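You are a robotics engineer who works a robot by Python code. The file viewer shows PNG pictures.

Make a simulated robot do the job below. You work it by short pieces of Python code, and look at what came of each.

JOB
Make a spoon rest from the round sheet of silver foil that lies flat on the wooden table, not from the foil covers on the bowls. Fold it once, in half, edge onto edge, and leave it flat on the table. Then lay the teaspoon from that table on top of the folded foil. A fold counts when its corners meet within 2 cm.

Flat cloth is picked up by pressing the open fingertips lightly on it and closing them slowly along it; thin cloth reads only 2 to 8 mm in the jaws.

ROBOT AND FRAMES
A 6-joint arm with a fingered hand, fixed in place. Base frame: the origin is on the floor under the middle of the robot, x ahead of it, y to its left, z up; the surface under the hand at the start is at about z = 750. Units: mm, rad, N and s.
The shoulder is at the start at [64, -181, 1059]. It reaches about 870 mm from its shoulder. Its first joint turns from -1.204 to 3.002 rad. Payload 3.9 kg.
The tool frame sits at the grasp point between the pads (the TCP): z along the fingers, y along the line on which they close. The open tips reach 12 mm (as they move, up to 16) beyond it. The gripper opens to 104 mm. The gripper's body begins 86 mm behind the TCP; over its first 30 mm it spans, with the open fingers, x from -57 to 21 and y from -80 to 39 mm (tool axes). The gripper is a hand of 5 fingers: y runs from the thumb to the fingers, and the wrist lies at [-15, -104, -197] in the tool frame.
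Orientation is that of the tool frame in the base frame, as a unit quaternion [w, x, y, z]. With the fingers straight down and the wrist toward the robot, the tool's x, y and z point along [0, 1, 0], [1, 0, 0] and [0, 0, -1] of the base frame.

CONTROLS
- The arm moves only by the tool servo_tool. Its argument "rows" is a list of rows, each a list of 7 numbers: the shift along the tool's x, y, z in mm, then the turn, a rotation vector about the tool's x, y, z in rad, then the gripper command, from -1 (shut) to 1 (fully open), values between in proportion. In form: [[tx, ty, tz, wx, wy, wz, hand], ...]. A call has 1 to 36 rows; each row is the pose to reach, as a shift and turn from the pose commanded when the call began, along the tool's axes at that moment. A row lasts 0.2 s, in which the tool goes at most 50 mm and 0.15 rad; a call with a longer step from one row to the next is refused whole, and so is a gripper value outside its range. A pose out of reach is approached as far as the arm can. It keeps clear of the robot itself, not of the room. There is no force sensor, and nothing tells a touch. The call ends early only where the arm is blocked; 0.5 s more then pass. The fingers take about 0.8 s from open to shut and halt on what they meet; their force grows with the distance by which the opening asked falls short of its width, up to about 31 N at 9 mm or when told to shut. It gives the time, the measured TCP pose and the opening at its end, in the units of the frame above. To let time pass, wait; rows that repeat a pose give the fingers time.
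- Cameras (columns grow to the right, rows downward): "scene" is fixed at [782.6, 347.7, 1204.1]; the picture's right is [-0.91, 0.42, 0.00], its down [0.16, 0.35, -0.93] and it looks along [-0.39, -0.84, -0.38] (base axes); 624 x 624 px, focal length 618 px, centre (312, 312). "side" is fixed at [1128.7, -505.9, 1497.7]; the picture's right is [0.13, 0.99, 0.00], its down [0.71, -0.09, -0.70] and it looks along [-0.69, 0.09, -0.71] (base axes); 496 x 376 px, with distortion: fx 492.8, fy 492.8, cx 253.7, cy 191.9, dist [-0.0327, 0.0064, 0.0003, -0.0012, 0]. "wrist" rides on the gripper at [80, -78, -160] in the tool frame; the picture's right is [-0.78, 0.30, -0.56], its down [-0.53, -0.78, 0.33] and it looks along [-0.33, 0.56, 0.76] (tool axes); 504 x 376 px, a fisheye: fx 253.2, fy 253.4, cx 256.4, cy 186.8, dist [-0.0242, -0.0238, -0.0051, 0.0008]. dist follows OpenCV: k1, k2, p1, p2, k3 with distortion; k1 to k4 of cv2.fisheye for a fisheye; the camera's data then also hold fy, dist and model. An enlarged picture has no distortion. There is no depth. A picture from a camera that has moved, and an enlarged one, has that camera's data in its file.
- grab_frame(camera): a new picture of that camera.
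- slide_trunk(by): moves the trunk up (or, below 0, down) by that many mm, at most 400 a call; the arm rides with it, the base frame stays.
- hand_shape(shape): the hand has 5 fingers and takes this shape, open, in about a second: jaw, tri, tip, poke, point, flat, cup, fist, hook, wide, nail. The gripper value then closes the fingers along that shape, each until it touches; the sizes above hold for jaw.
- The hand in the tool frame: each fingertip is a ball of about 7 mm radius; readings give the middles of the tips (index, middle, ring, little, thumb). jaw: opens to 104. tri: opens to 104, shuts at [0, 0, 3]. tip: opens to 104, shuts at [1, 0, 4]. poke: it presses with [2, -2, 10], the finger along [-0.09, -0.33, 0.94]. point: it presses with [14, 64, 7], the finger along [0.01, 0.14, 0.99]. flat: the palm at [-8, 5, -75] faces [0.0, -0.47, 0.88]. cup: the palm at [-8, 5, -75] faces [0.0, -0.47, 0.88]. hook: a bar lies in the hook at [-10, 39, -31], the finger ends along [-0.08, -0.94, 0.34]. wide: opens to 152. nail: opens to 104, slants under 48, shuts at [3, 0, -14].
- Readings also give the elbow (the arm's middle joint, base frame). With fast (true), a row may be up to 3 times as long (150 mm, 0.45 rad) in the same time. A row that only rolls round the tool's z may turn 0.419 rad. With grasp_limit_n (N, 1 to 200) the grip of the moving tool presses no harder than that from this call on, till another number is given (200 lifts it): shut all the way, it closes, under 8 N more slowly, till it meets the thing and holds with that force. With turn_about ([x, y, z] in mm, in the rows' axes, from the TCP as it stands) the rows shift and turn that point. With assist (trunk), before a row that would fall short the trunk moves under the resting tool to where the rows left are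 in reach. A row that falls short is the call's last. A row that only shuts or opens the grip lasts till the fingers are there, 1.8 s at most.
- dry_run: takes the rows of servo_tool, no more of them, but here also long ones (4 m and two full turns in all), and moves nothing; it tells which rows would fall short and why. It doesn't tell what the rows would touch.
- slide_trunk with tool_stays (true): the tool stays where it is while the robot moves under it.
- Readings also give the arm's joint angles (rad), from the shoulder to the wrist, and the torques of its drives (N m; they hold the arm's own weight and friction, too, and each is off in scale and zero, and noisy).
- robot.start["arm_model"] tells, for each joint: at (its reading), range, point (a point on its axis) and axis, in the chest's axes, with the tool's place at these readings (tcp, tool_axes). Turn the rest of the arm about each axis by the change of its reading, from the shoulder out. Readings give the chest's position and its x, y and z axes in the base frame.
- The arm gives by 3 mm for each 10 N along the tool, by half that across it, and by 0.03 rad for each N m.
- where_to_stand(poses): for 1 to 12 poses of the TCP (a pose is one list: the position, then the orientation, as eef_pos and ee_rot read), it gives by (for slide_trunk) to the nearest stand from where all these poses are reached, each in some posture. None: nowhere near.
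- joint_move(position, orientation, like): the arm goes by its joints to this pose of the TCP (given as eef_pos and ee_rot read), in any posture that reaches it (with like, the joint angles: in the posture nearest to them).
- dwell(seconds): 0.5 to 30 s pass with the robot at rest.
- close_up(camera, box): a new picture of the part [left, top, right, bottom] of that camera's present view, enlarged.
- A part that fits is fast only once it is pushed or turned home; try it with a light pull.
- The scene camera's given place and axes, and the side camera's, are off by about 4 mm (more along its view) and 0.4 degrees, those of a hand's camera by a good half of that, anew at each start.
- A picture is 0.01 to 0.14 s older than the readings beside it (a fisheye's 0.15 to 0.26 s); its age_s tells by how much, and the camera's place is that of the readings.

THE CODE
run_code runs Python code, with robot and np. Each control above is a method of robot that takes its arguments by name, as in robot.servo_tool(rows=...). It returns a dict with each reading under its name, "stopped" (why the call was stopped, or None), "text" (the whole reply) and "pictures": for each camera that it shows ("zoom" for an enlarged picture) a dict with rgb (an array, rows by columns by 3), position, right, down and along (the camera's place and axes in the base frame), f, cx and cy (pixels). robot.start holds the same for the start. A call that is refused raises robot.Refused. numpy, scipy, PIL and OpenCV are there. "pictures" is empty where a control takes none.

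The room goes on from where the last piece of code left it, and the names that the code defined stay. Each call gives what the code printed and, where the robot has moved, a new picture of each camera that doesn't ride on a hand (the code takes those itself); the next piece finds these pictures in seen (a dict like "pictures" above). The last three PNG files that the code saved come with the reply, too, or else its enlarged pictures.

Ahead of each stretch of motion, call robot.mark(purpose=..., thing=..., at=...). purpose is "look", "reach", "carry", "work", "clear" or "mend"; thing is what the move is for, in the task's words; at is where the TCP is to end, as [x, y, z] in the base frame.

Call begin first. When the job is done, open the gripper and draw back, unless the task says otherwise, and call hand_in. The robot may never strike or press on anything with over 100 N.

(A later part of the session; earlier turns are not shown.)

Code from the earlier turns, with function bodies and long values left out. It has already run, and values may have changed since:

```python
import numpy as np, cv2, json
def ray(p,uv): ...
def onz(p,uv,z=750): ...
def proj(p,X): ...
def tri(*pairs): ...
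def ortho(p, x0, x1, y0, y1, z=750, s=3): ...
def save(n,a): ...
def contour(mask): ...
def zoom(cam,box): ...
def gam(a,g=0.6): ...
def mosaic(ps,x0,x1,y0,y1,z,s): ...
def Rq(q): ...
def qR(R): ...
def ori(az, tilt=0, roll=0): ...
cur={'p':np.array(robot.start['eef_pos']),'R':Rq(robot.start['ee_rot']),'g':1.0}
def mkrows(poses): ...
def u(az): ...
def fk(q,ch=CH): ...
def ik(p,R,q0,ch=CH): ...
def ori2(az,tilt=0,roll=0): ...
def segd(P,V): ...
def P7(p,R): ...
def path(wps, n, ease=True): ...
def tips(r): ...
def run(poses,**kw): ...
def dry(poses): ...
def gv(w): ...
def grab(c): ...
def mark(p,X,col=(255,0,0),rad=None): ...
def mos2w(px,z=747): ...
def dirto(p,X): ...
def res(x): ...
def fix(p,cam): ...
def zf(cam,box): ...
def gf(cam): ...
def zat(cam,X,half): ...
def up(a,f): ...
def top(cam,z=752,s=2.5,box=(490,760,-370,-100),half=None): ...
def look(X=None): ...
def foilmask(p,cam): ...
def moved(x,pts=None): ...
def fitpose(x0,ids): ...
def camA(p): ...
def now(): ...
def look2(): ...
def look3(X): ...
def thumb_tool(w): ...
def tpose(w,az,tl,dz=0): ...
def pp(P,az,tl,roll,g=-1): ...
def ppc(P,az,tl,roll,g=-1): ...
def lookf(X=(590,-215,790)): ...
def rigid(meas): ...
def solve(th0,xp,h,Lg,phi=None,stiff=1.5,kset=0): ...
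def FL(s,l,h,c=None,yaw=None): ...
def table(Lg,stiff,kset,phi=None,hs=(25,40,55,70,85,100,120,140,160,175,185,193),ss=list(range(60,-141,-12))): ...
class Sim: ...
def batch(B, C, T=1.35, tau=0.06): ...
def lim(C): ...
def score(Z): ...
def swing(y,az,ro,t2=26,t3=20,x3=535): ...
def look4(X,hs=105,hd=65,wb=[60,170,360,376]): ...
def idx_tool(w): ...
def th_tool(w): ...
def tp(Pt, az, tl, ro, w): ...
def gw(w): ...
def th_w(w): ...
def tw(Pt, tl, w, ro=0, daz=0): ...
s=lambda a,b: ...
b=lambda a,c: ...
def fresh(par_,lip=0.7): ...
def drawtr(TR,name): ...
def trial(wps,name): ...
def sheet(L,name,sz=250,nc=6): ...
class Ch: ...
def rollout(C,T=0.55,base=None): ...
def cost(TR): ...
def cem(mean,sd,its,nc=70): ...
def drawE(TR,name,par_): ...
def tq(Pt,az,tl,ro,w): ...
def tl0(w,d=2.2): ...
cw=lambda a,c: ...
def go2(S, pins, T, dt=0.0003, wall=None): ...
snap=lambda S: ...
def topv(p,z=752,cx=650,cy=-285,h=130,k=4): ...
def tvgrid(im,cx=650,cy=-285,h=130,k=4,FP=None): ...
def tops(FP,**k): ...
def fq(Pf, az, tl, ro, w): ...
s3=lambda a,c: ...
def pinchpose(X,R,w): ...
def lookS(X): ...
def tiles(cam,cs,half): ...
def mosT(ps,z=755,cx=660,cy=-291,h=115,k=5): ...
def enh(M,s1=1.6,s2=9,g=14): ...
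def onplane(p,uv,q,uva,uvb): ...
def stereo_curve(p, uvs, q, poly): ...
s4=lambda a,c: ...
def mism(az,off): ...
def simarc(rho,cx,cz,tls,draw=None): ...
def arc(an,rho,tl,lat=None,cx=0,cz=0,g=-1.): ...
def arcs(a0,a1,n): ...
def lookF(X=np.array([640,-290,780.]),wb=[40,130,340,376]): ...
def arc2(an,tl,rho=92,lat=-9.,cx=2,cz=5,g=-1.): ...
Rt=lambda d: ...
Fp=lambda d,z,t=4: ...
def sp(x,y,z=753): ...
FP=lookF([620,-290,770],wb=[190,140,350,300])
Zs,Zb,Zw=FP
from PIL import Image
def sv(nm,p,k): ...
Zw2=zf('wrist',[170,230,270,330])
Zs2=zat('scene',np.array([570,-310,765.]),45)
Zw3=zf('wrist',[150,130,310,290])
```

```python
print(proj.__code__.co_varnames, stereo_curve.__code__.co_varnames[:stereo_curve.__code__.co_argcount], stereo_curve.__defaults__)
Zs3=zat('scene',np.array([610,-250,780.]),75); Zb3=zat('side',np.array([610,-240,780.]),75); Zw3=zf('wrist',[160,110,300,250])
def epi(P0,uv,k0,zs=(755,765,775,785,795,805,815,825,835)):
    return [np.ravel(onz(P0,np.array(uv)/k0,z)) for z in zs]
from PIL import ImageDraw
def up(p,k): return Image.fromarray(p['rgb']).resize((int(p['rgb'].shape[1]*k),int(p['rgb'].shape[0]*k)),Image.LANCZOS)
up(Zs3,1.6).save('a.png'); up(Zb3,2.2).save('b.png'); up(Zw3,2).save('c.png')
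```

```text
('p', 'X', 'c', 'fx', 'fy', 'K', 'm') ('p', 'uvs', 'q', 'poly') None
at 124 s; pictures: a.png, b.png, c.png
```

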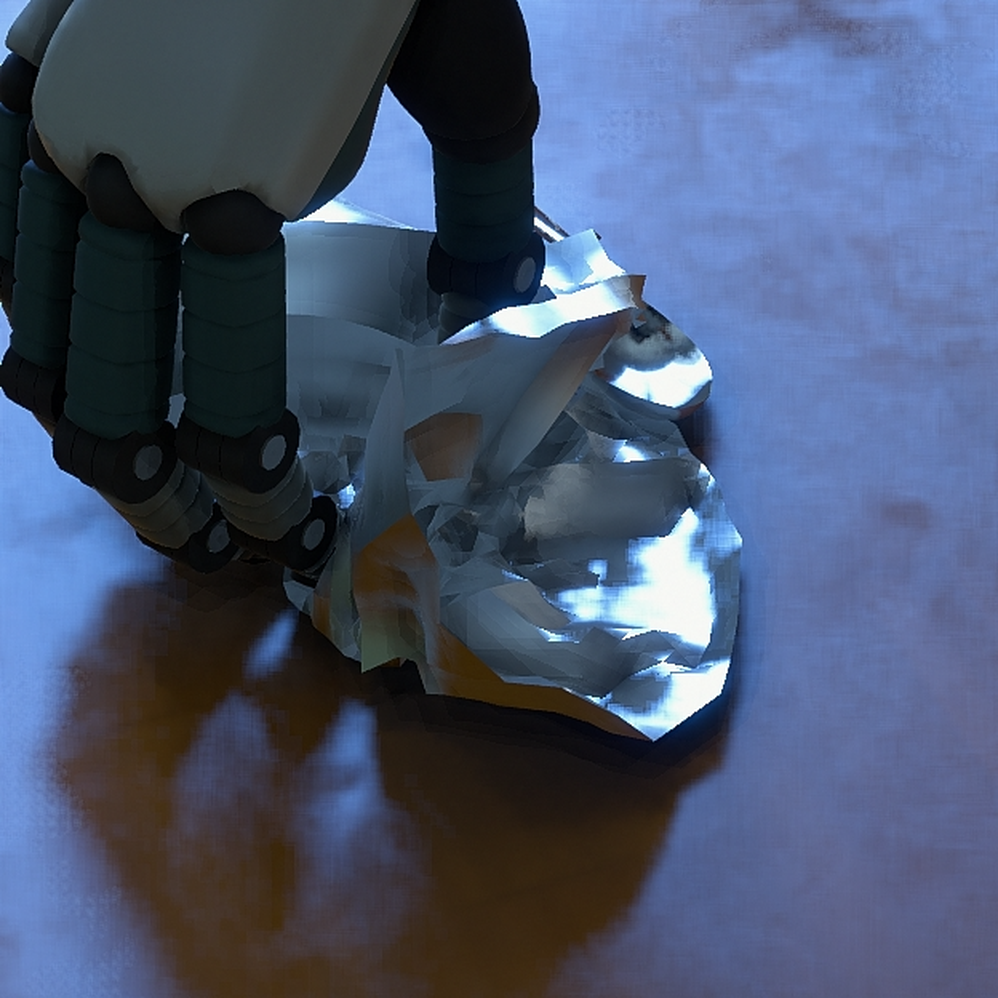

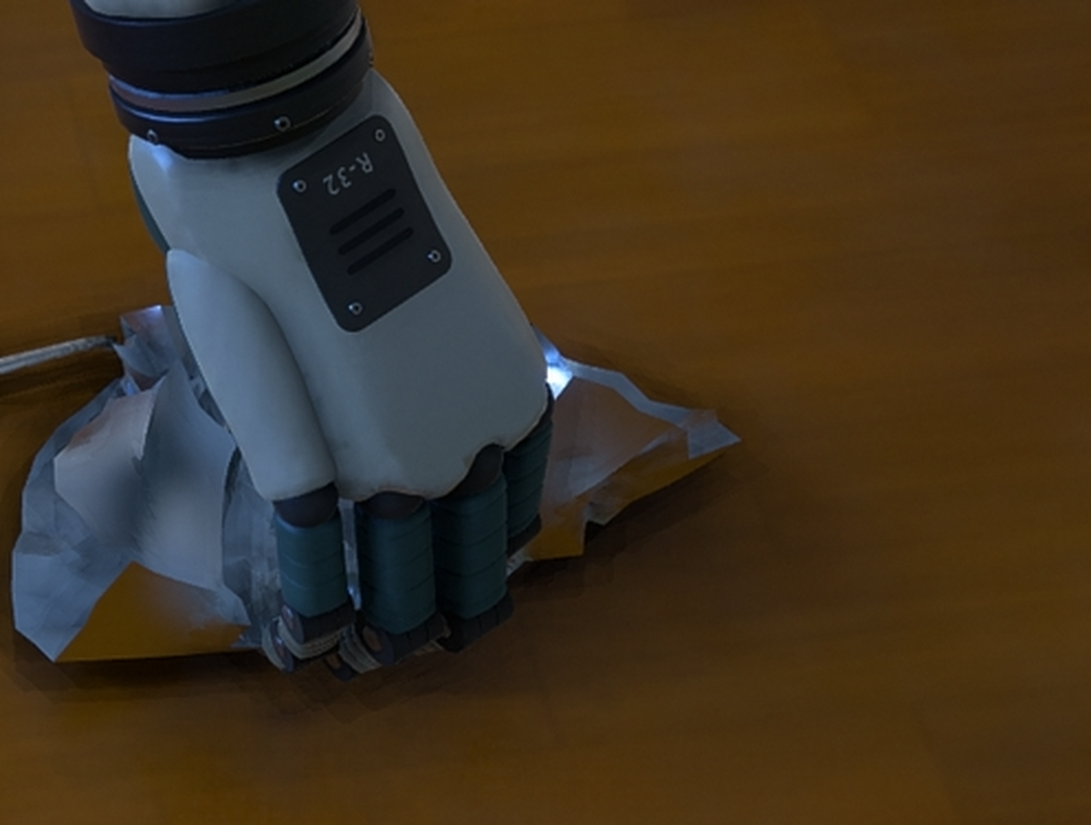

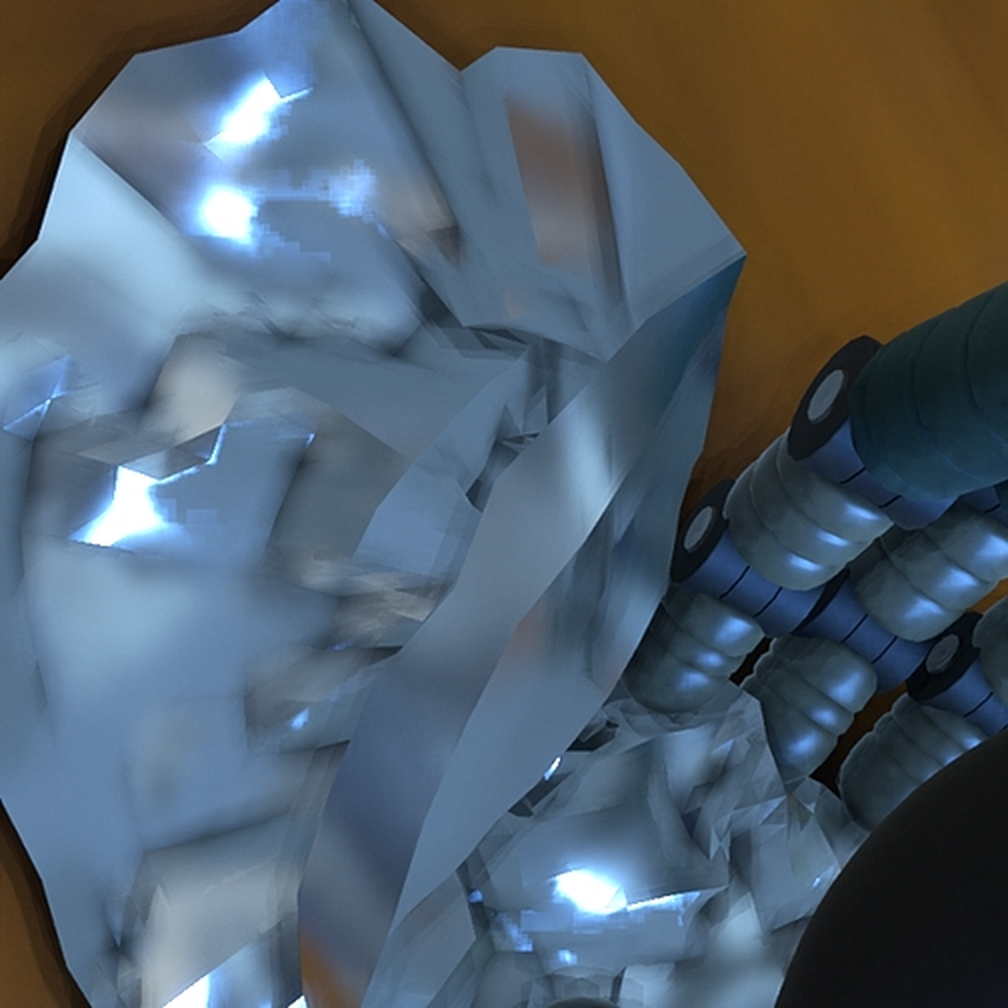

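```python
for w_,s_ in [((746,255),(400,350)),((680,165),(405,440)),((582,53),(412,513)),((497,47),(437,572)),((463,70),(440,625)),((345,-20),(653,741)),((608,360),(445,345)),((608,360),(500,312)),((305,880),(620,278)),((305,880),(580,292)),((135,55),(725,690)),((72,130),(733,658))]:
    X,e=tri((Zw3,np.array(w_)/2),(Zs3,np.array(s_)/1.6)); print(w_,s_,X.round(0),np.round(e,1), (np.ravel(proj(Zb3,X))*2.2).round(0))
# rim of the top layer as curves
print(stereo_curve(Zw3,[np.array(p)/2 for p in [(680,305),(608,360),(540,440),(470,540),(400,650),(330,780),(300,900)]],Zs3,np.array([(400,350),(445,345),(500,312),(580,292),(620,278),(645,278)])/1.6))
```

```text
(746, 255) (400, 350) [ 627. -246.  819.] [0.3 0.3] [565. 375.]
(680, 165) (405, 440) [ 632. -235.  810.] [1.5 1.5] [611. 408.]
(582, 53) (412, 513) [ 634. -221.  804.] [0.1 0.1] [666. 425.]
(497, 47) (437, 572) [ 632. -215.  795.] [0.1 0.1] [680. 437.]
(463, 70) (440, 625) [ 633. -213.  786.] [0.1 0.1] [682. 461.]
(345, -20) (653, 741) [ 617. -191.  777.] [14.1 14.1] [739. 423.]
(608, 360) (445, 345) [ 616. -250.  814.] [2.4 2.4] [534. 354.]
(608, 360) (500, 312) [ 609. -249.  820.] [0.5 0.5] [533. 312.]
(305, 880) (620, 278) [ 574. -275.  803.] [2.9 2.9] [384. 262.]
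(305, 880) (580, 292) [ 578. -277.  798.] [6.1 6.1] [379. 285.]
(135, 55) (725, 690) [ 598. -194.  776.] [8.5 8.5] [704. 366.]
(72, 130) (733, 658) [ 591. -200.  776.] [5.6 5.6] [673. 349.]
[[ 620.48 -247.75  817.02    0.42]
 [ 609.85 -249.3   819.31    0.3 ]
 [ 601.29 -252.42  818.04    0.43]
 [ 592.84 -256.67  815.25    0.25]
 [ 584.02 -261.49  812.96    0.38]
 [ 575.52 -267.64  808.14    0.07]
 [ 570.38 -275.03  802.05    6.07]]
at 124 s; pictures: none, as the robot has not moved
```

```python
am=robot.start['arm_model']; print(am if isinstance(am,str) else str(am)[:1800])
def pq(p,R):
    q=R.as_quat(); return [float(x) for x in p]+[float(q[3]),float(q[0]),float(q[1]),float(q[2])]
for az in (-90,-75,-60,-45,-30,-15,75,90,105,120,135):
    ps=[fq(np.array([650,-280,757.]),az,0,1,w) for w in (10,100)]
    try:
        r=robot.where_to_stand(poses=[pq(p[0],p[1]) for p in ps]); print(az, r['text'][:200].replace('\n',' | '))
    except Exception as e: print(az,'err',e)
```

```text
{'at': [0.63425, 1.30603, 0.0, 1.84167, 1.25576, -1.42942, 0.26215], 'range': [[-1.15192, 2.96706], [-0.40143, 2.56563], [0.0, 0.0], [0.03491, 2.51327], [-2.86234, 2.86234], [-2.00713, 2.00713], [-3.00197, 3.00197]], 'point': [[37.8, -107.2, 1.2], [37.7, -176.9, 1.5], [53.1, -272.8, -19.0], [112.9, -496.6, -49.1], [194.9, -499.1, 10.6], [356.5, -505.1, 152.4], [398.1, -505.4, 116.4]], 'axis': [[-0.0009, -1.0, 0.0041], [-0.8044, -0.0017, -0.5941], [0.0, 0.0, 0.0], [-0.5736, -0.258, 0.7774], [0.7337, 0.2602, 0.6277], [0.1685, -0.9646, 0.2029], [0.7551, -0.0059, -0.6556]], 'slides': [False, False, False, False, False, False, False], 'tcp': [499.8, -491.5, -18.8], 'tool_axes': [[0.0014, 1.0, -0.0074], [0.978, 0.0002, 0.2084], [0.2084, -0.0076, -0.978]]}
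-90 by: 0.0
-75 by: -100.0
-60 by: 0.0
-45 by: 0.0
-30 by: 0.0
-15 by: 0.0
75 by: -100.0
90 by: None
105 by: None
120 by: None
135 by: None
at 124 s; pictures: scene, side
```

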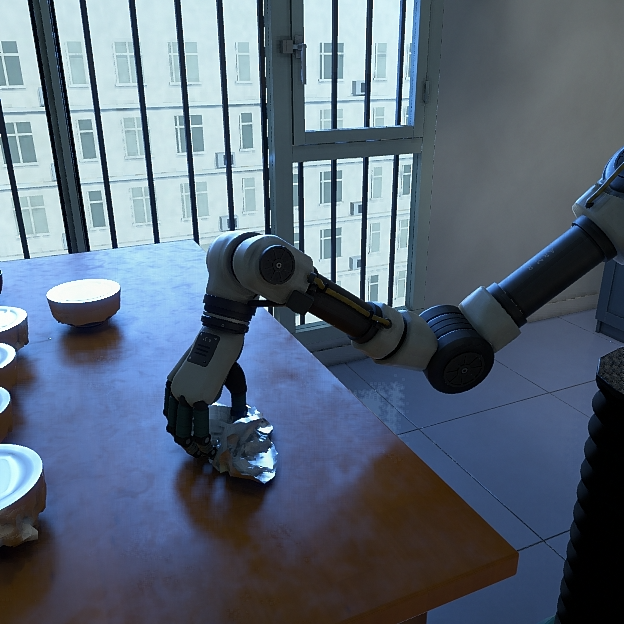

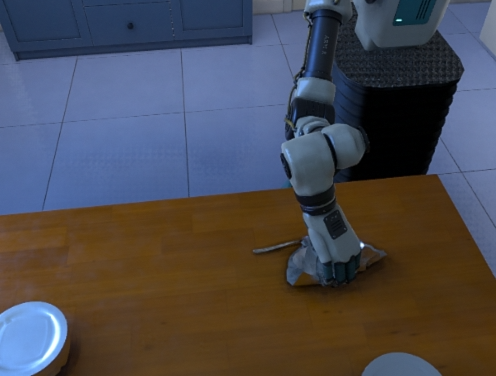

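```python
def dtxt(poses):
    rows=[]
    p0,R0=cur['p'],cur['R']
    for p,R,g in poses:
        rows.append([float(x) for x in R0.inv().apply(p-p0)]+[float(x) for x in (R0.inv()*R).as_rotvec()]+[float(g)])
    return robot.dry_run(rows=rows)['text']
for Fxy in ([640,-285],[665,-280],[690,-275]):
  for azE in (-45,-60,-80):
    Fz=np.array(Fxy+[757.])
    ps=[fq(Fz+[0,0,30],az,0,1,10) for az in np.linspace(30,azE,10)]+[fq(Fz,azE,0,1,w) for w in (10,50,100)]
    print(Fxy,azE,dtxt(ps)[:300].replace('\n',' | '))
```

```text
[640, -285] -45 every row is in reach | fingertips at the last pose, as now bent (base frame): [[621.0, -257.0, 757.0], [610.0, -270.0, 756.0], [597.0, -281.0, 760.0], [589.0, -293.0, 772.0], [581.0, -227.0, 758.0]]
[640, -285] -60 every row is in reach | fingertips at the last pose, as now bent (base frame): [[628.0, -253.0, 757.0], [614.0, -263.0, 756.0], [600.0, -270.0, 760.0], [588.0, -280.0, 772.0], [597.0, -213.0, 758.0]]
[640, -285] -80 every row is in reach | fingertips at the last pose, as now bent (base frame): [[640.0, -251.0, 757.0], [623.0, -255.0, 756.0], [607.0, -257.0, 760.0], [593.0, -263.0, 772.0], [624.0, -203.0, 758.0]]
[665, -280] -45 every row is in reach | fingertips at the last pose, as now bent (base frame): [[646.0, -252.0, 757.0], [635.0, -265.0, 756.0], [622.0, -276.0, 760.0], [614.0, -288.0, 772.0], [606.0, -222.0, 758.0]]
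[665, -280] -60 every row is in reach | fingertips at the last pose, as now bent (base frame): [[654.0, -248.0, 757.0], [639.0, -258.0, 757.0], [625.0, -265.0, 760.0], [613.0, -275.0, 772.0], [622.0, -208.0, 758.0]]
[665, -280] -80 every row is in reach | fingertips at the last pose, as now bent (base frame): [[665.0, -246.0, 757.0], [648.0, -250.0, 756.0], [632.0, -252.0, 760.0], [618.0, -258.0, 772.0], [649.0, -198.0, 758.0]]
[690, -275] -45 every row is in reach | fingertips at the last pose, as now bent (base frame): [[671.0, -247.0, 757.0], [660.0, -260.0, 757.0], [648.0, -271.0, 760.0], [639.0, -283.0, 772.0], [631.0, -217.0, 758.0]]
[690, -275] -60 every row is in reach | fingertips at the last pose, as now bent (base frame): [[679.0, -243.0, 757.0], [664.0, -253.0, 757.0], [650.0, -260.0, 760.0], [638.0, -270.0, 772.0], [647.0, -203.0, 758.0]]
[690, -275] -80 every row is in reach | fingertips at the last pose, as now bent (base frame): [[690.0, -241.0, 757.0], [673.0, -245.0, 756.0], [657.0, -247.0, 760.0], [643.0, -253.0, 772.0], [674.0, -193.0, 758.0]]
at 124 s; pictures: scene, side
```

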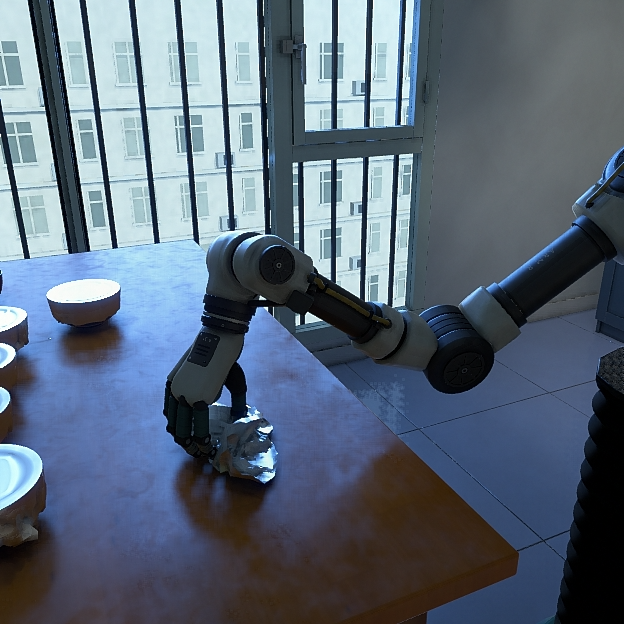

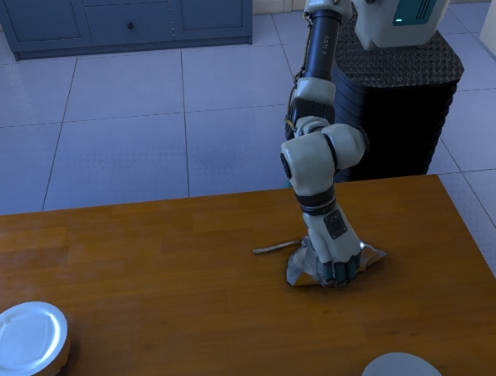

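```python
from scipy.spatial.transform import Rotation as Rot
from scipy.optimize import least_squares
AM=robot.start['arm_model']
CHp=np.array([27.6,-3.0,1067.5]); CHA=np.array([[0.9783,0.0005,-0.2074],[0,1,0.0025],[0.2074,-0.0025,0.9783]]).T
def fk(q,dz=0):
    R=np.eye(3); t=np.zeros(3); pts=[]
    for i in range(7):
        P=np.array(AM['point'][i]); a=np.array(AM['axis'][i])
        pts.append(R@P+t)
        if np.linalg.norm(a)<.5: continue
        Ri=Rot.from_rotvec(a/np.linalg.norm(a)*(q[i]-AM['at'][i])).as_matrix()
        t=R@(P-Ri@P)+t; R=R@Ri
    tcp=R@np.array(AM['tcp'])+t; TA=R@np.array(AM['tool_axes']).T
    W=lambda x: CHA@x+CHp+[0,0,dz]
    return W(tcp), Rot.from_matrix(CHA@TA), np.array([W(p) for p in pts])
q0=np.array([0.915,0.276,0.0,1.492,0.518,-1.789,-0.433])
print(fk(q0)[0], fk(q0)[2].round(0))
lo=np.array([r_[0] for r_ in AM['range']]); hi=np.array([r_[1] for r_ in AM['range']]); idx=[0,1,3,4,5,6]
def ik(p,R,q,dz=0):
    def f(x):
        qq=np.zeros(7); qq[idx]=x; a,b_,_=fk(qq,dz); return np.r_[a-p,200*(b_.inv()*R).as_rotvec()]
    r=least_squares(f,np.clip(q[idx],lo[idx]+1e-3,hi[idx]-1e-3),bounds=(lo[idx],hi[idx])); qq=np.zeros(7); qq[idx]=r.x; return qq,np.linalg.norm(r.fun)
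TIPF=np.array([-8,106,-19.])
for dz in (0,100,200):
  for az in (15,-15,45):
    for tl in (0,15,25):
        R=ori(az,tl,0); p=np.array([700,-240,759.])-R.apply(TIPF)
        q,e=ik(p,R,q0,dz); P=fk(q,dz)[2]
        print(dz,az,tl,'err',round(e,1),'q',q.round(2),'elbow',P[3].round(0),'wrist',P[5].round(0))
```

```text
[ 614.57 -294.74  769.53] [[  65. -110. 1061.]
 [  65. -180. 1061.]
 [ 127. -207.  988.]
 [ 295. -270.  838.]
 [ 390. -281.  872.]
 [ 564. -345.  981.]
 [ 585. -332.  933.]]
0 15 0 err 0.0 q [ 0.66  0.2   0.    1.78  0.36 -1.59 -0.16] elbow [ 232. -247.  782.] wrist [ 499. -301.  937.]
0 15 15 err 0.0 q [ 0.46  0.26  0.    1.85  0.44 -1.2  -0.17] elbow [ 174. -265.  759.] wrist [ 461. -311.  877.]
0 15 25 err 0.0 q [ 0.37  0.27  0.    1.82  0.5  -0.91 -0.22] elbow [ 146. -268.  751.] wrist [ 445. -316.  832.]
0 -15 0 err 0.0 q [ 0.67 -0.16  0.    1.72 -0.31 -1.55  0.19] elbow [ 236. -129.  781.] wrist [ 495. -192.  937.]
0 -15 15 err 0.0 q [ 0.48 -0.2   0.    1.77 -0.4  -1.15  0.22] elbow [ 181. -116.  756.] wrist [ 457. -182.  877.]
0 -15 25 err 0.0 q [ 0.39 -0.2   0.    1.72 -0.48 -0.84  0.3 ] elbow [ 152. -116.  746.] wrist [ 441. -178.  832.]
0 45 0 err 0.0 q [ 0.85  0.41  0.    1.44  0.84 -1.62 -0.7 ] elbow [ 270. -311.  835.] wrist [ 556. -394.  937.]
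0 45 15 err 0.0 q [ 0.7   0.51  0.    1.46  1.14 -1.32 -0.79] elbow [ 228. -340.  820.] wrist [ 529. -421.  877.]
0 45 25 err 0.0 q [ 0.64  0.54  0.    1.4   1.34 -1.15 -0.94] elbow [ 212. -349.  816.] wrist [ 517. -433.  832.]
100 15 0 err 0.0 q [ 0.55  0.17  0.    1.6   0.33 -1.32 -0.25] elbow [ 202. -237.  863.] wrist [ 499. -301.  937.]
100 15 15 err 0.0 q [ 0.4   0.21  0.    1.62  0.46 -0.93 -0.31] elbow [ 155. -248.  848.] wrist [ 461. -311.  877.]
100 15 25 err 0.0 q [ 0.34  0.22  0.    1.56  0.6  -0.67 -0.43] elbow [ 138. -251.  844.] wrist [ 445. -316.  832.]
100 -15 0 err 0.0 q [ 0.54 -0.13  0.    1.55 -0.3  -1.26  0.26] elbow [ 201. -136.  861.] wrist [ 495. -192.  937.]
100 -15 15 err 0.0 q [ 0.39 -0.15  0.    1.53 -0.43 -0.85  0.36] elbow [ 155. -130.  845.] wrist [ 457. -182.  877.]
100 -15 25 err 0.0 q [ 0.34 -0.14  0.    1.41 -0.64 -0.53  0.58] elbow [ 137. -135.  840.] wrist [ 441. -178.  832.]
100 45 0 err 0.0 q [ 0.78  0.35  0.    1.24  0.81 -1.41 -0.88] elbow [ 258. -295.  916.] wrist [ 556. -394.  937.]
100 45 15 err 0.0 q [ 0.69  0.43  0.    1.18  1.14 -1.18 -1.05] elbow [ 232. -317.  908.] wrist [ 529. -421.  877.]
100 45 25 err 0.0 q [ 0.69  0.45  0.    1.04  1.4  -1.08 -1.28] elbow [ 231. -323.  911.] wrist [ 517. -433.  832.]
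200 15 0 err 0.0 q [ 0.53  0.14  0.    1.32  0.34 -1.02 -0.35] elbow [ 196. -226.  959.] wrist [ 499. -301.  937.]
200 15 15 err 0.0 q [ 0.43  0.17  0.    1.29  0.56 -0.66 -0.51] elbow [ 165. -235.  949.] wrist [ 461. -311.  877.]
200 15 25 err 0.0 q [ 0.42  0.19  0.    1.19  0.91 -0.45 -0.83] elbow [ 161. -243.  949.] wrist [ 445. -316.  832.]
200 -15 0 err 0.0 q [ 0.51 -0.11  0.    1.27 -0.32 -0.95  0.36] elbow [ 190. -145.  955.] wrist [ 495. -192.  937.]
200 -15 15 err 0.0 q [ 0.41 -0.11  0.    1.14 -0.61 -0.52  0.64] elbow [ 160. -145.  944.] wrist [ 457. -182.  877.]
200 -15 25 err 0.0 q [ 0.4  -0.02  0.    0.91 -1.46 -0.24  1.57] elbow [ 157. -174.  941.] wrist [ 441. -178.  832.]
200 45 0 err 0.0 q [ 0.84  0.3   0.    0.83  0.82 -1.16 -1.13] elbow [ 277. -277. 1024.] wrist [ 556. -394.  937.]
200 45 15 err 0.3 q [ 0.99  0.35  0.    0.37  1.27 -1.01 -1.62] elbow [ 305. -295. 1062.] wrist [ 528. -421.  877.]
200 45 25 err 17.3 q [ 0.92  0.37  0.    0.38  1.52 -0.98 -1.8 ] elbow [ 289. -300. 1047.] wrist [ 502. -418.  845.]
at 124 s; pictures: none, as the robot has not moved
```

```python
def rpy():
    M=cur['R'].as_matrix(); return M
T0=np.array([597,-311,765.])
print(tq(T0,30,-10,1,36)[0], cur['p'], (tq(T0,30,-10,1,36)[1].inv()*cur['R']).as_rotvec())
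P=[tq(np.array([597.5,-311,762.]),30,-5,1,37),tq(np.array([598.5,-310.5,759.]),30,1,1,38),tq(np.array([600,-310,756.8]),30,6,1,39),tq(np.array([602.5,-309,756.5]),30,7,1,40)]
T1=np.array([602.5,-309,756.5]); d=0
for st in (4,7,9,10,10,8,5,2):
    d+=st; P.append(tq(T1+d*u(20),30,7,1,40))
print(P[-1][0]); print(dry(P))
```

```text
[ 620.51 -298.11  761.58] [ 618.56 -298.73  764.01] [0. 0. 0.]
Traceback (most recent call last):
  File "code146", line 8, in <module>
    d+=st; P.append(tq(T1+d*u(20),30,7,1,40))
                       ~~^~~~~~~~
ValueError: operands could not be broadcast together with shapes (3,) (2,)
at 124 s; pictures: none, as the robot has not moved
```

```python
def u3(a): return np.array([np.cos(np.radians(a)),np.sin(np.radians(a)),0.])
P=[tq(np.array([595.5,-311.4,764.]),30,-6,1,37),tq(np.array([596.5,-311,760.5]),30,0,1,38),tq(np.array([598,-310.3,757.5]),30,5,1,39),tq(np.array([600.5,-309.4,756.4]),30,7,1,40)]
T1=np.array([600.5,-309.4,756.4]); d=0
for st in (4,7,9,10,10,9,6,2):
    d+=st; P.append(tq(T1+d*u3(20),30,7,1,40))
print(P[-1][0])
if dry(P):
    robot.mark(purpose='work',thing='silver foil',at=[float(x) for x in P[-1][0].round(0)])
    r=run(P,grasp_limit_n=8)
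    Zs,Zb,Zw=lookF([660,-275,770],wb=[150,130,350,330])
```

```text
[ 678.79 -276.3   760.7 ]
every row is in reach
stopped None t 127.2 pos [675.0, -276.6, 766.0] err [-3.79 -0.3   5.3 ] roterr [0.23 0.12 0.09] w 38.9
 tips [[6.5, 26.8, 4.3], [-10.7, 27.9, 4.1], [-27.1, 27.3, -0.4], [-42.2, 28.6, -11.7], [0.8, -26.9, 2.3]]
 tips base [[695.2, -257.4, 765.0], [704.7, -271.7, 765.0], [712.0, -286.6, 769.1], [651.7, -289.1, 760.6]]
 tq [12.1, 3.97, 0.28, 4.51, -0.5, 0.62, -0.31] chest [24.9, -1.8, 1067.5]
Traceback (most recent call last):
  File "code147", line 10, in <module>
    Zs,Zb,Zw=lookF([660,-275,770],wb=[150,130,350,330])
             ~~~~~^^^^^^^^^^^^^^^^^^^^^^^^^^^^^^^^^^^^^
  File "code120", line 9, in lookF
    save('a.png',up(gam(Zb['rgb'],0.8),1.6));save('b.png',up(gam(Zs['rgb']),2.2));save('c.png',up(gam(Zw['rgb'],0.8),2));return Zb,Zs,Zw
                 ~~^^^^^^^^^^^^^^^^^^^^^^^^
  File "code141", line 6, in up
    def up(p,k): return Image.fromarray(p['rgb']).resize((int(p['rgb'].shape[1]*k),int(p['rgb'].shape[0]*k)),Image.LANCZOS)
                                        ~^^^^^^^
IndexError: only integers, slices (`:`), ellipsis (`...`), numpy.newaxis (`None`) and integer or boolean arrays are valid indices
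at 127 s; pictures: scene, side, 661_zoom.png, 663_zoom.png, 664_zoom.png
```

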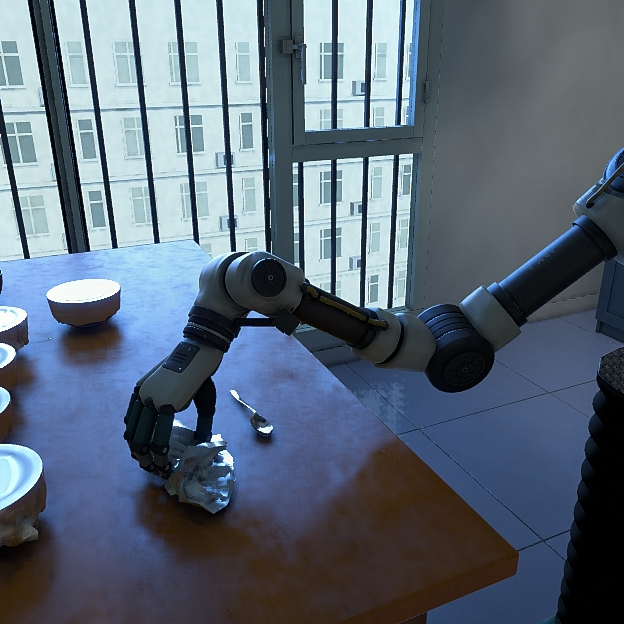

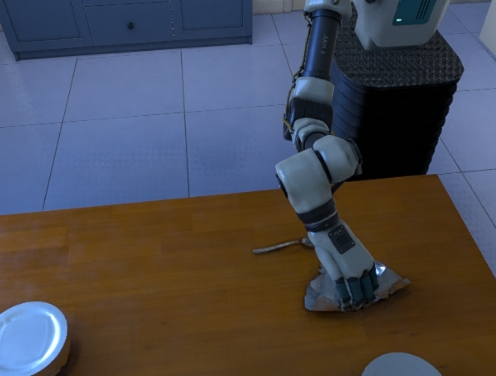

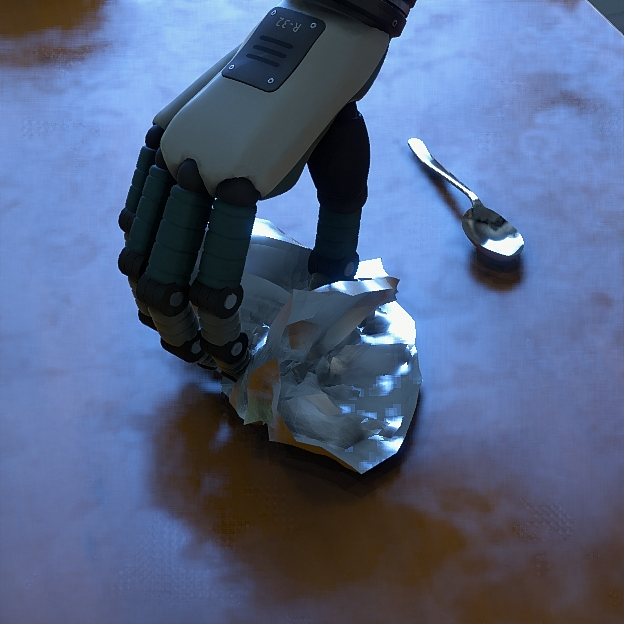

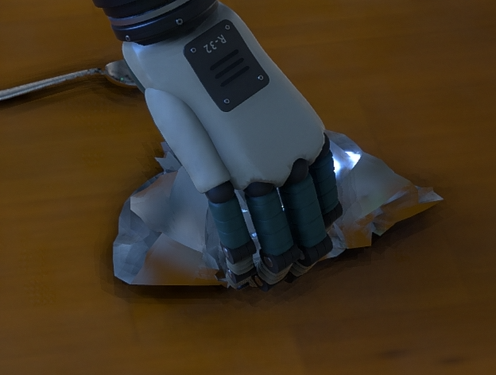

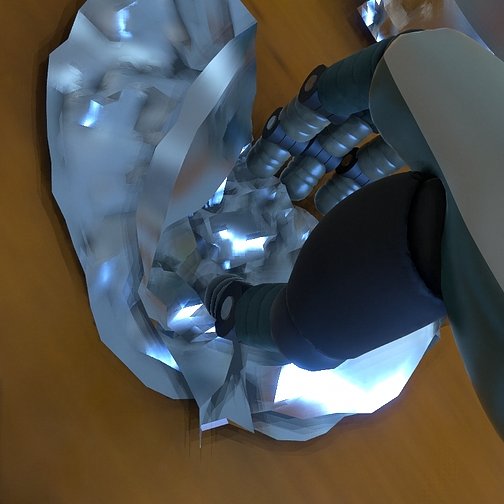

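```python
import cv2
def up(a,k):
    if isinstance(a,dict): a=a['rgb']
    a=np.asarray(a); return np.array(Image.fromarray(a.astype(np.uint8)).resize((int(a.shape[1]*k),int(a.shape[0]*k)),Image.LANCZOS))
Zb,Zs,Zw=lookF([665,-275,770],wb=[140,100,380,340])
```

```text
at 127 s; pictures: a.png, b.png, c.png
```

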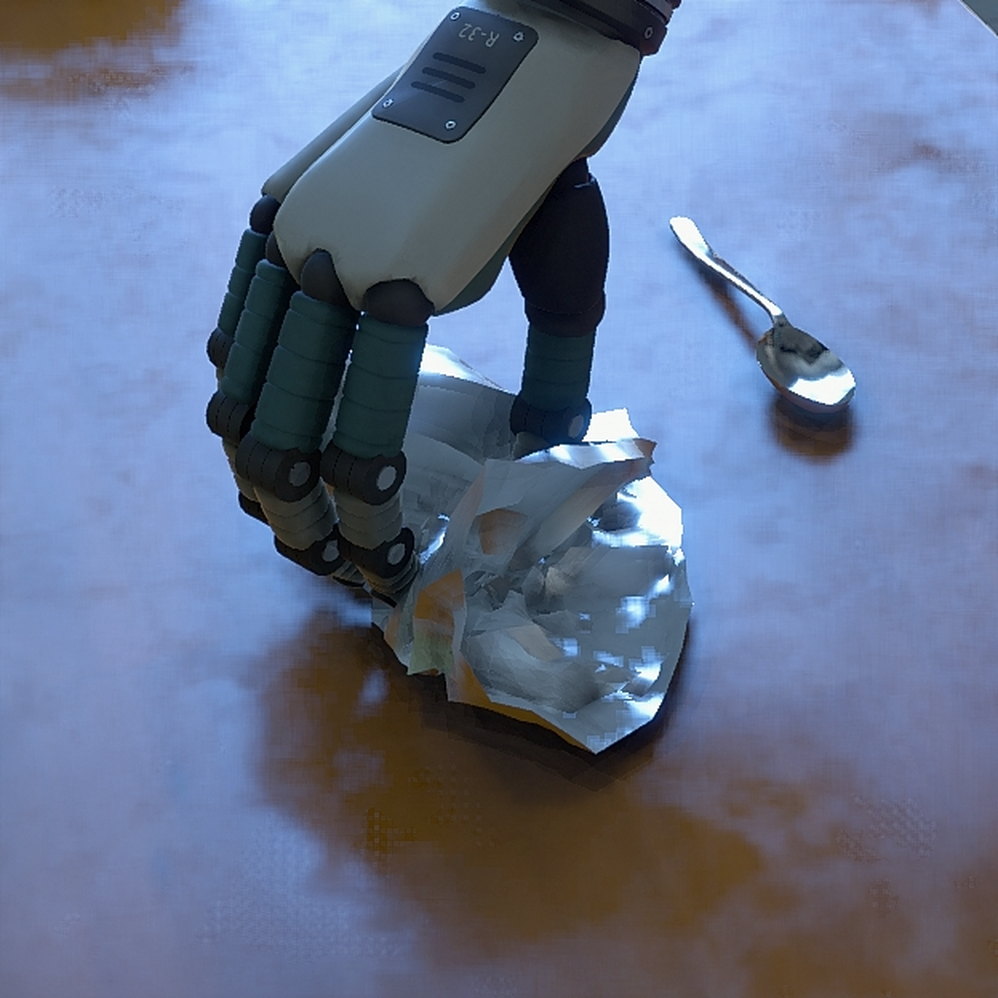

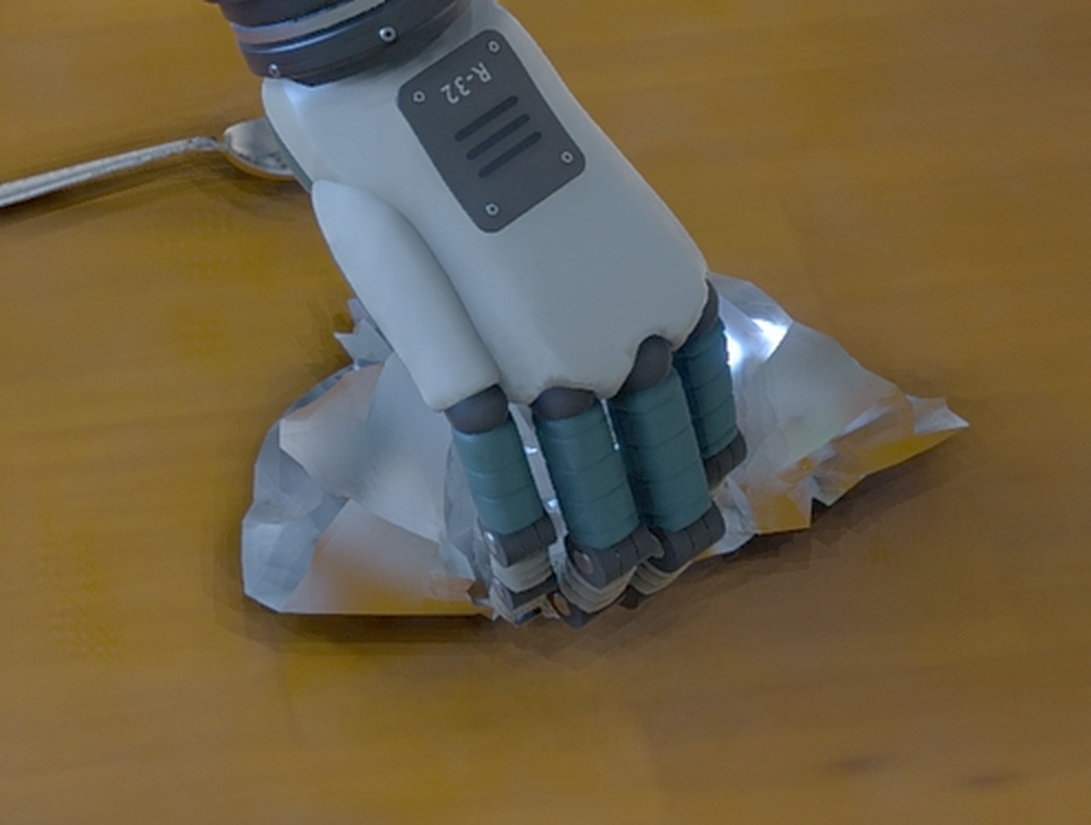

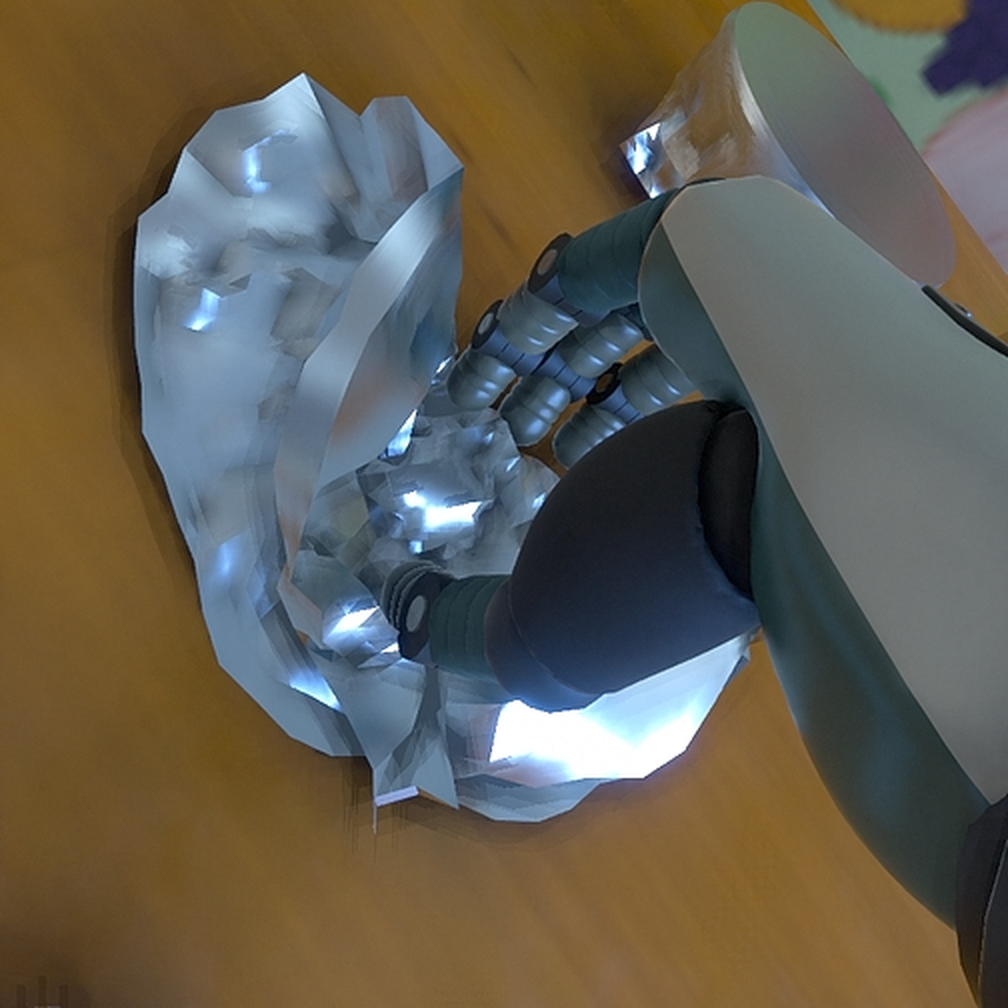

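```python
p0=cur['p'].copy(); R0=cur['R']; g0=cur['g']
Rend=ori(-8,10,0); pend=np.array([668,-238,848.])
from scipy.spatial.transform import Slerp
sl=Slerp([0,1],Rot.concatenate([R0,Rend]))
zs=[5,12,22,36,52,66,76,82,85,87,87.3,87.3]; fr=[0,0,0,0,0,.04,.16,.34,.54,.74,.91,1]
P=[(np.r_[p0[:2]+f*(pend[:2]-p0[:2]),p0[2]+z],sl(f),g0) for z,f in zip(zs,fr)]
if dry(P):
    robot.mark(purpose='reach',thing='silver foil',at=[float(x) for x in P[-1][0].round(0)])
    r=run(P)
    Zb,Zs,Zw=lookF([665,-275,770],wb=[170,170,370,370])
```

```text
every row is in reach
stopped None t 130.0 pos [666.7, -238.4, 848.1] err [-1.3 -0.4  0.1] roterr [-0.19 -0.16  0.1 ] w 39.7
 tips [[6.5, 26.8, 4.3], [-10.7, 27.9, 4.1], [-27.1, 27.3, -0.4], [-42.2, 28.6, -11.7], [-0.5, -28.6, 2.8]]
 tips base [[689.2, -222.2, 850.8], [696.5, -237.7, 852.5], [700.8, -253.3, 857.9], [642.3, -249.5, 837.7]]
 tq [14.25, 3.74, 0.26, 6.83, -0.37, 1.0, -0.24] chest [27.8, -2.1, 1067.5]
at 130 s; pictures: scene, side, a.png, b.png, c.png
```

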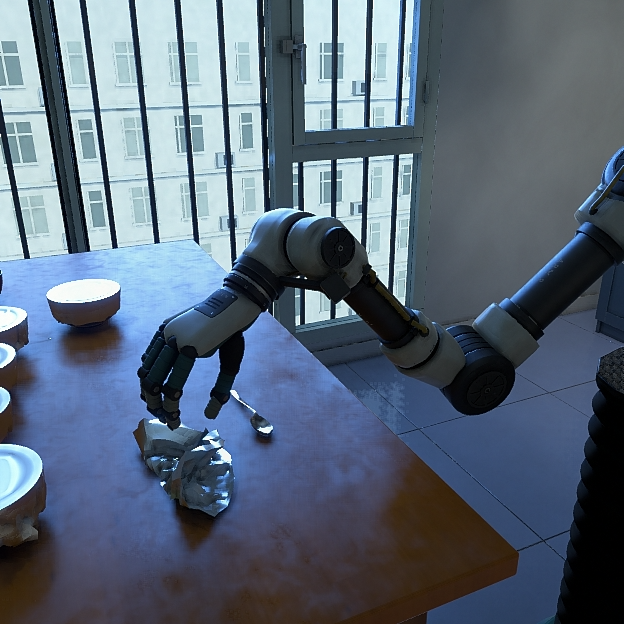

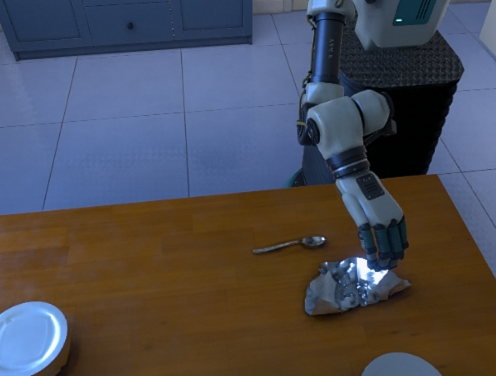

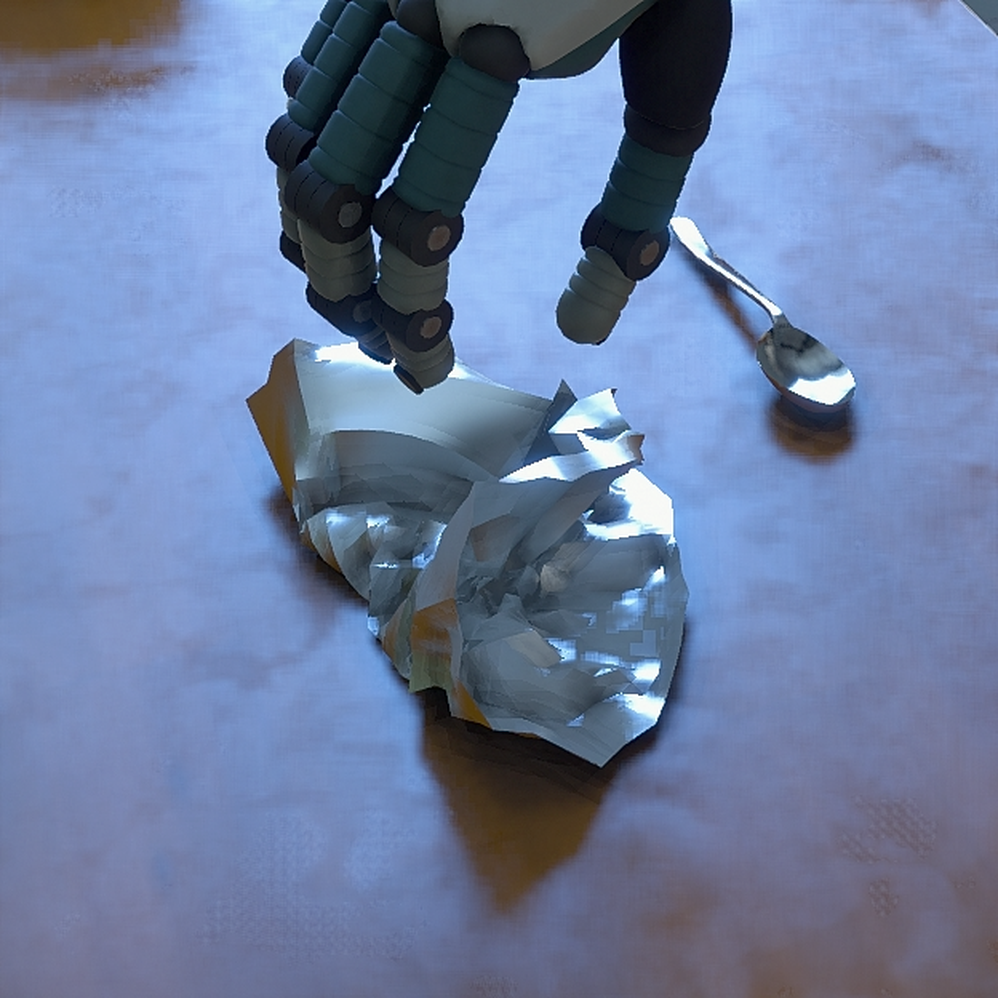

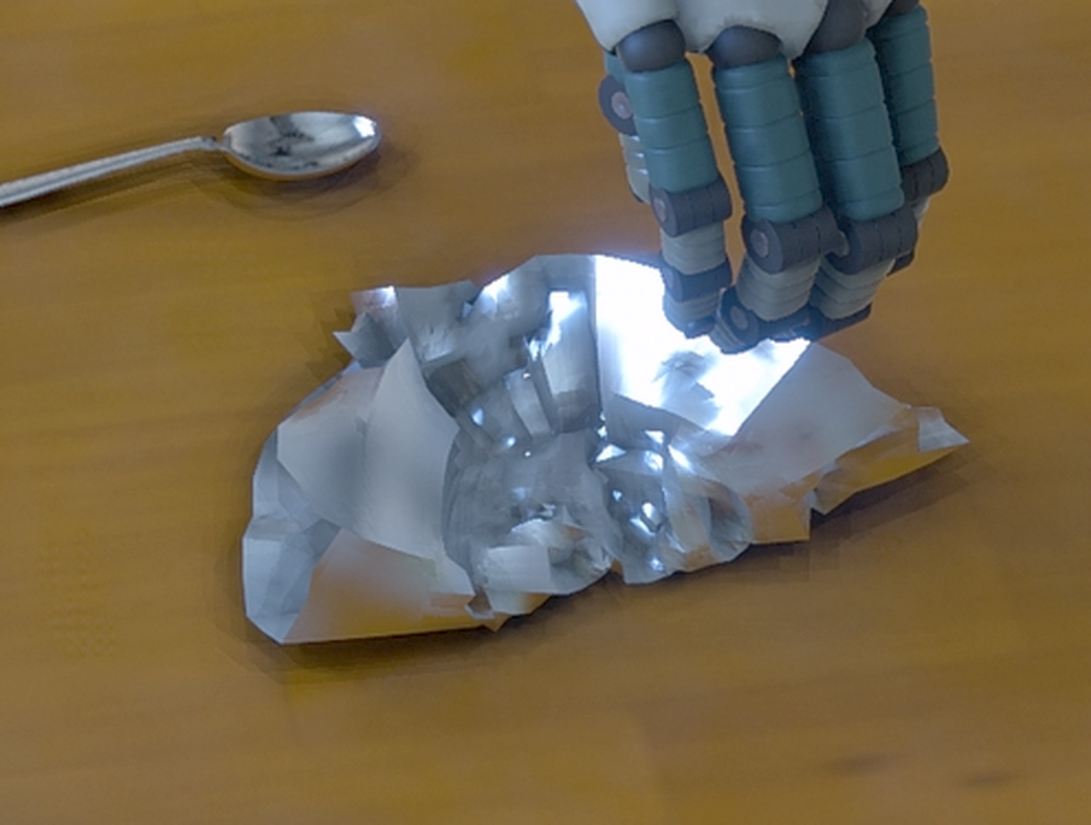

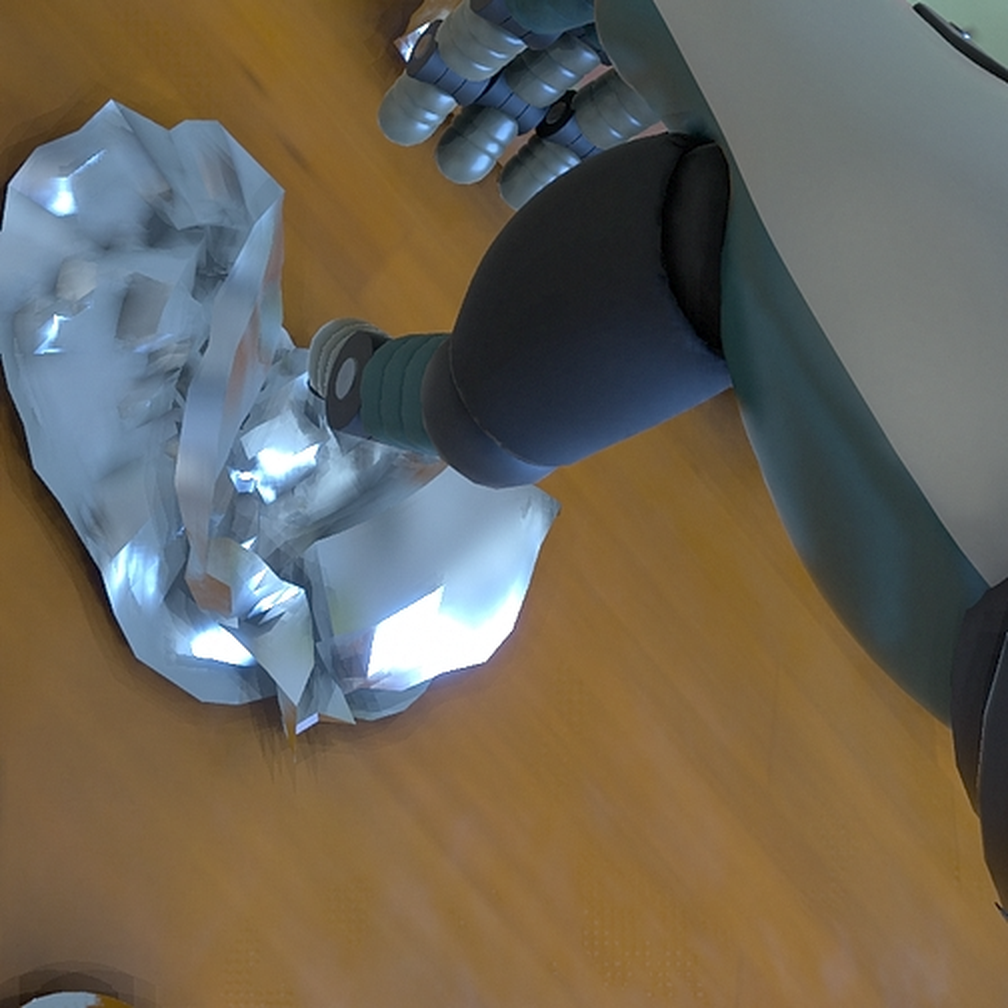

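```python
print(ori(-8,10,0).as_matrix().round(2)); print(cur['R'].as_matrix().round(2)); print(R0.as_matrix().round(2)); print(P[-1][1].as_matrix().round(2))
print(r['text'])
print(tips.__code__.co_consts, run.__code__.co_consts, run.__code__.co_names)
```

```text
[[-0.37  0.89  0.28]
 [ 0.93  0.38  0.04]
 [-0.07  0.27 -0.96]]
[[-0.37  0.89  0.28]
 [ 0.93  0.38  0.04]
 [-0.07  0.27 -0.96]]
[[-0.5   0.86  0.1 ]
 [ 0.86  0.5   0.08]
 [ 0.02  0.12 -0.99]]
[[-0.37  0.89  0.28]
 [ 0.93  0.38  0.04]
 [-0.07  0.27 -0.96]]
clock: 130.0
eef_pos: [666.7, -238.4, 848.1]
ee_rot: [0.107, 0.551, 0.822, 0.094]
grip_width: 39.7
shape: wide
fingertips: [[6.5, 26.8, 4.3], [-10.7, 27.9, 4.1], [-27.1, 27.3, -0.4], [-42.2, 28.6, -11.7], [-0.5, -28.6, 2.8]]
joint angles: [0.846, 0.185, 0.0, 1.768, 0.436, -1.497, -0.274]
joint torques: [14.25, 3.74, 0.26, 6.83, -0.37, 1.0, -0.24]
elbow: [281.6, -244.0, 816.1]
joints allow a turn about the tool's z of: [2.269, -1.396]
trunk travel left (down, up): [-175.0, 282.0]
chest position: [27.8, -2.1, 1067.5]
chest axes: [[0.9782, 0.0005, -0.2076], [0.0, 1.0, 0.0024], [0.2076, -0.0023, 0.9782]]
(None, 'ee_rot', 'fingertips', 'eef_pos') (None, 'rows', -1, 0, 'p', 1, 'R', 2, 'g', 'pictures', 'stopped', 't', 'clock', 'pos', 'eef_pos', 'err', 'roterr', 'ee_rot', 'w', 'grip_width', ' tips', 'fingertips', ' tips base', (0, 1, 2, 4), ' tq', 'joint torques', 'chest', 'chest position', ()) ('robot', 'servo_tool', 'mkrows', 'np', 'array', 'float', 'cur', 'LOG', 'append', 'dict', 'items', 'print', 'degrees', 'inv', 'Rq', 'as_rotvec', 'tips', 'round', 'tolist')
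at 130 s; pictures: none, as the robot has not moved
```

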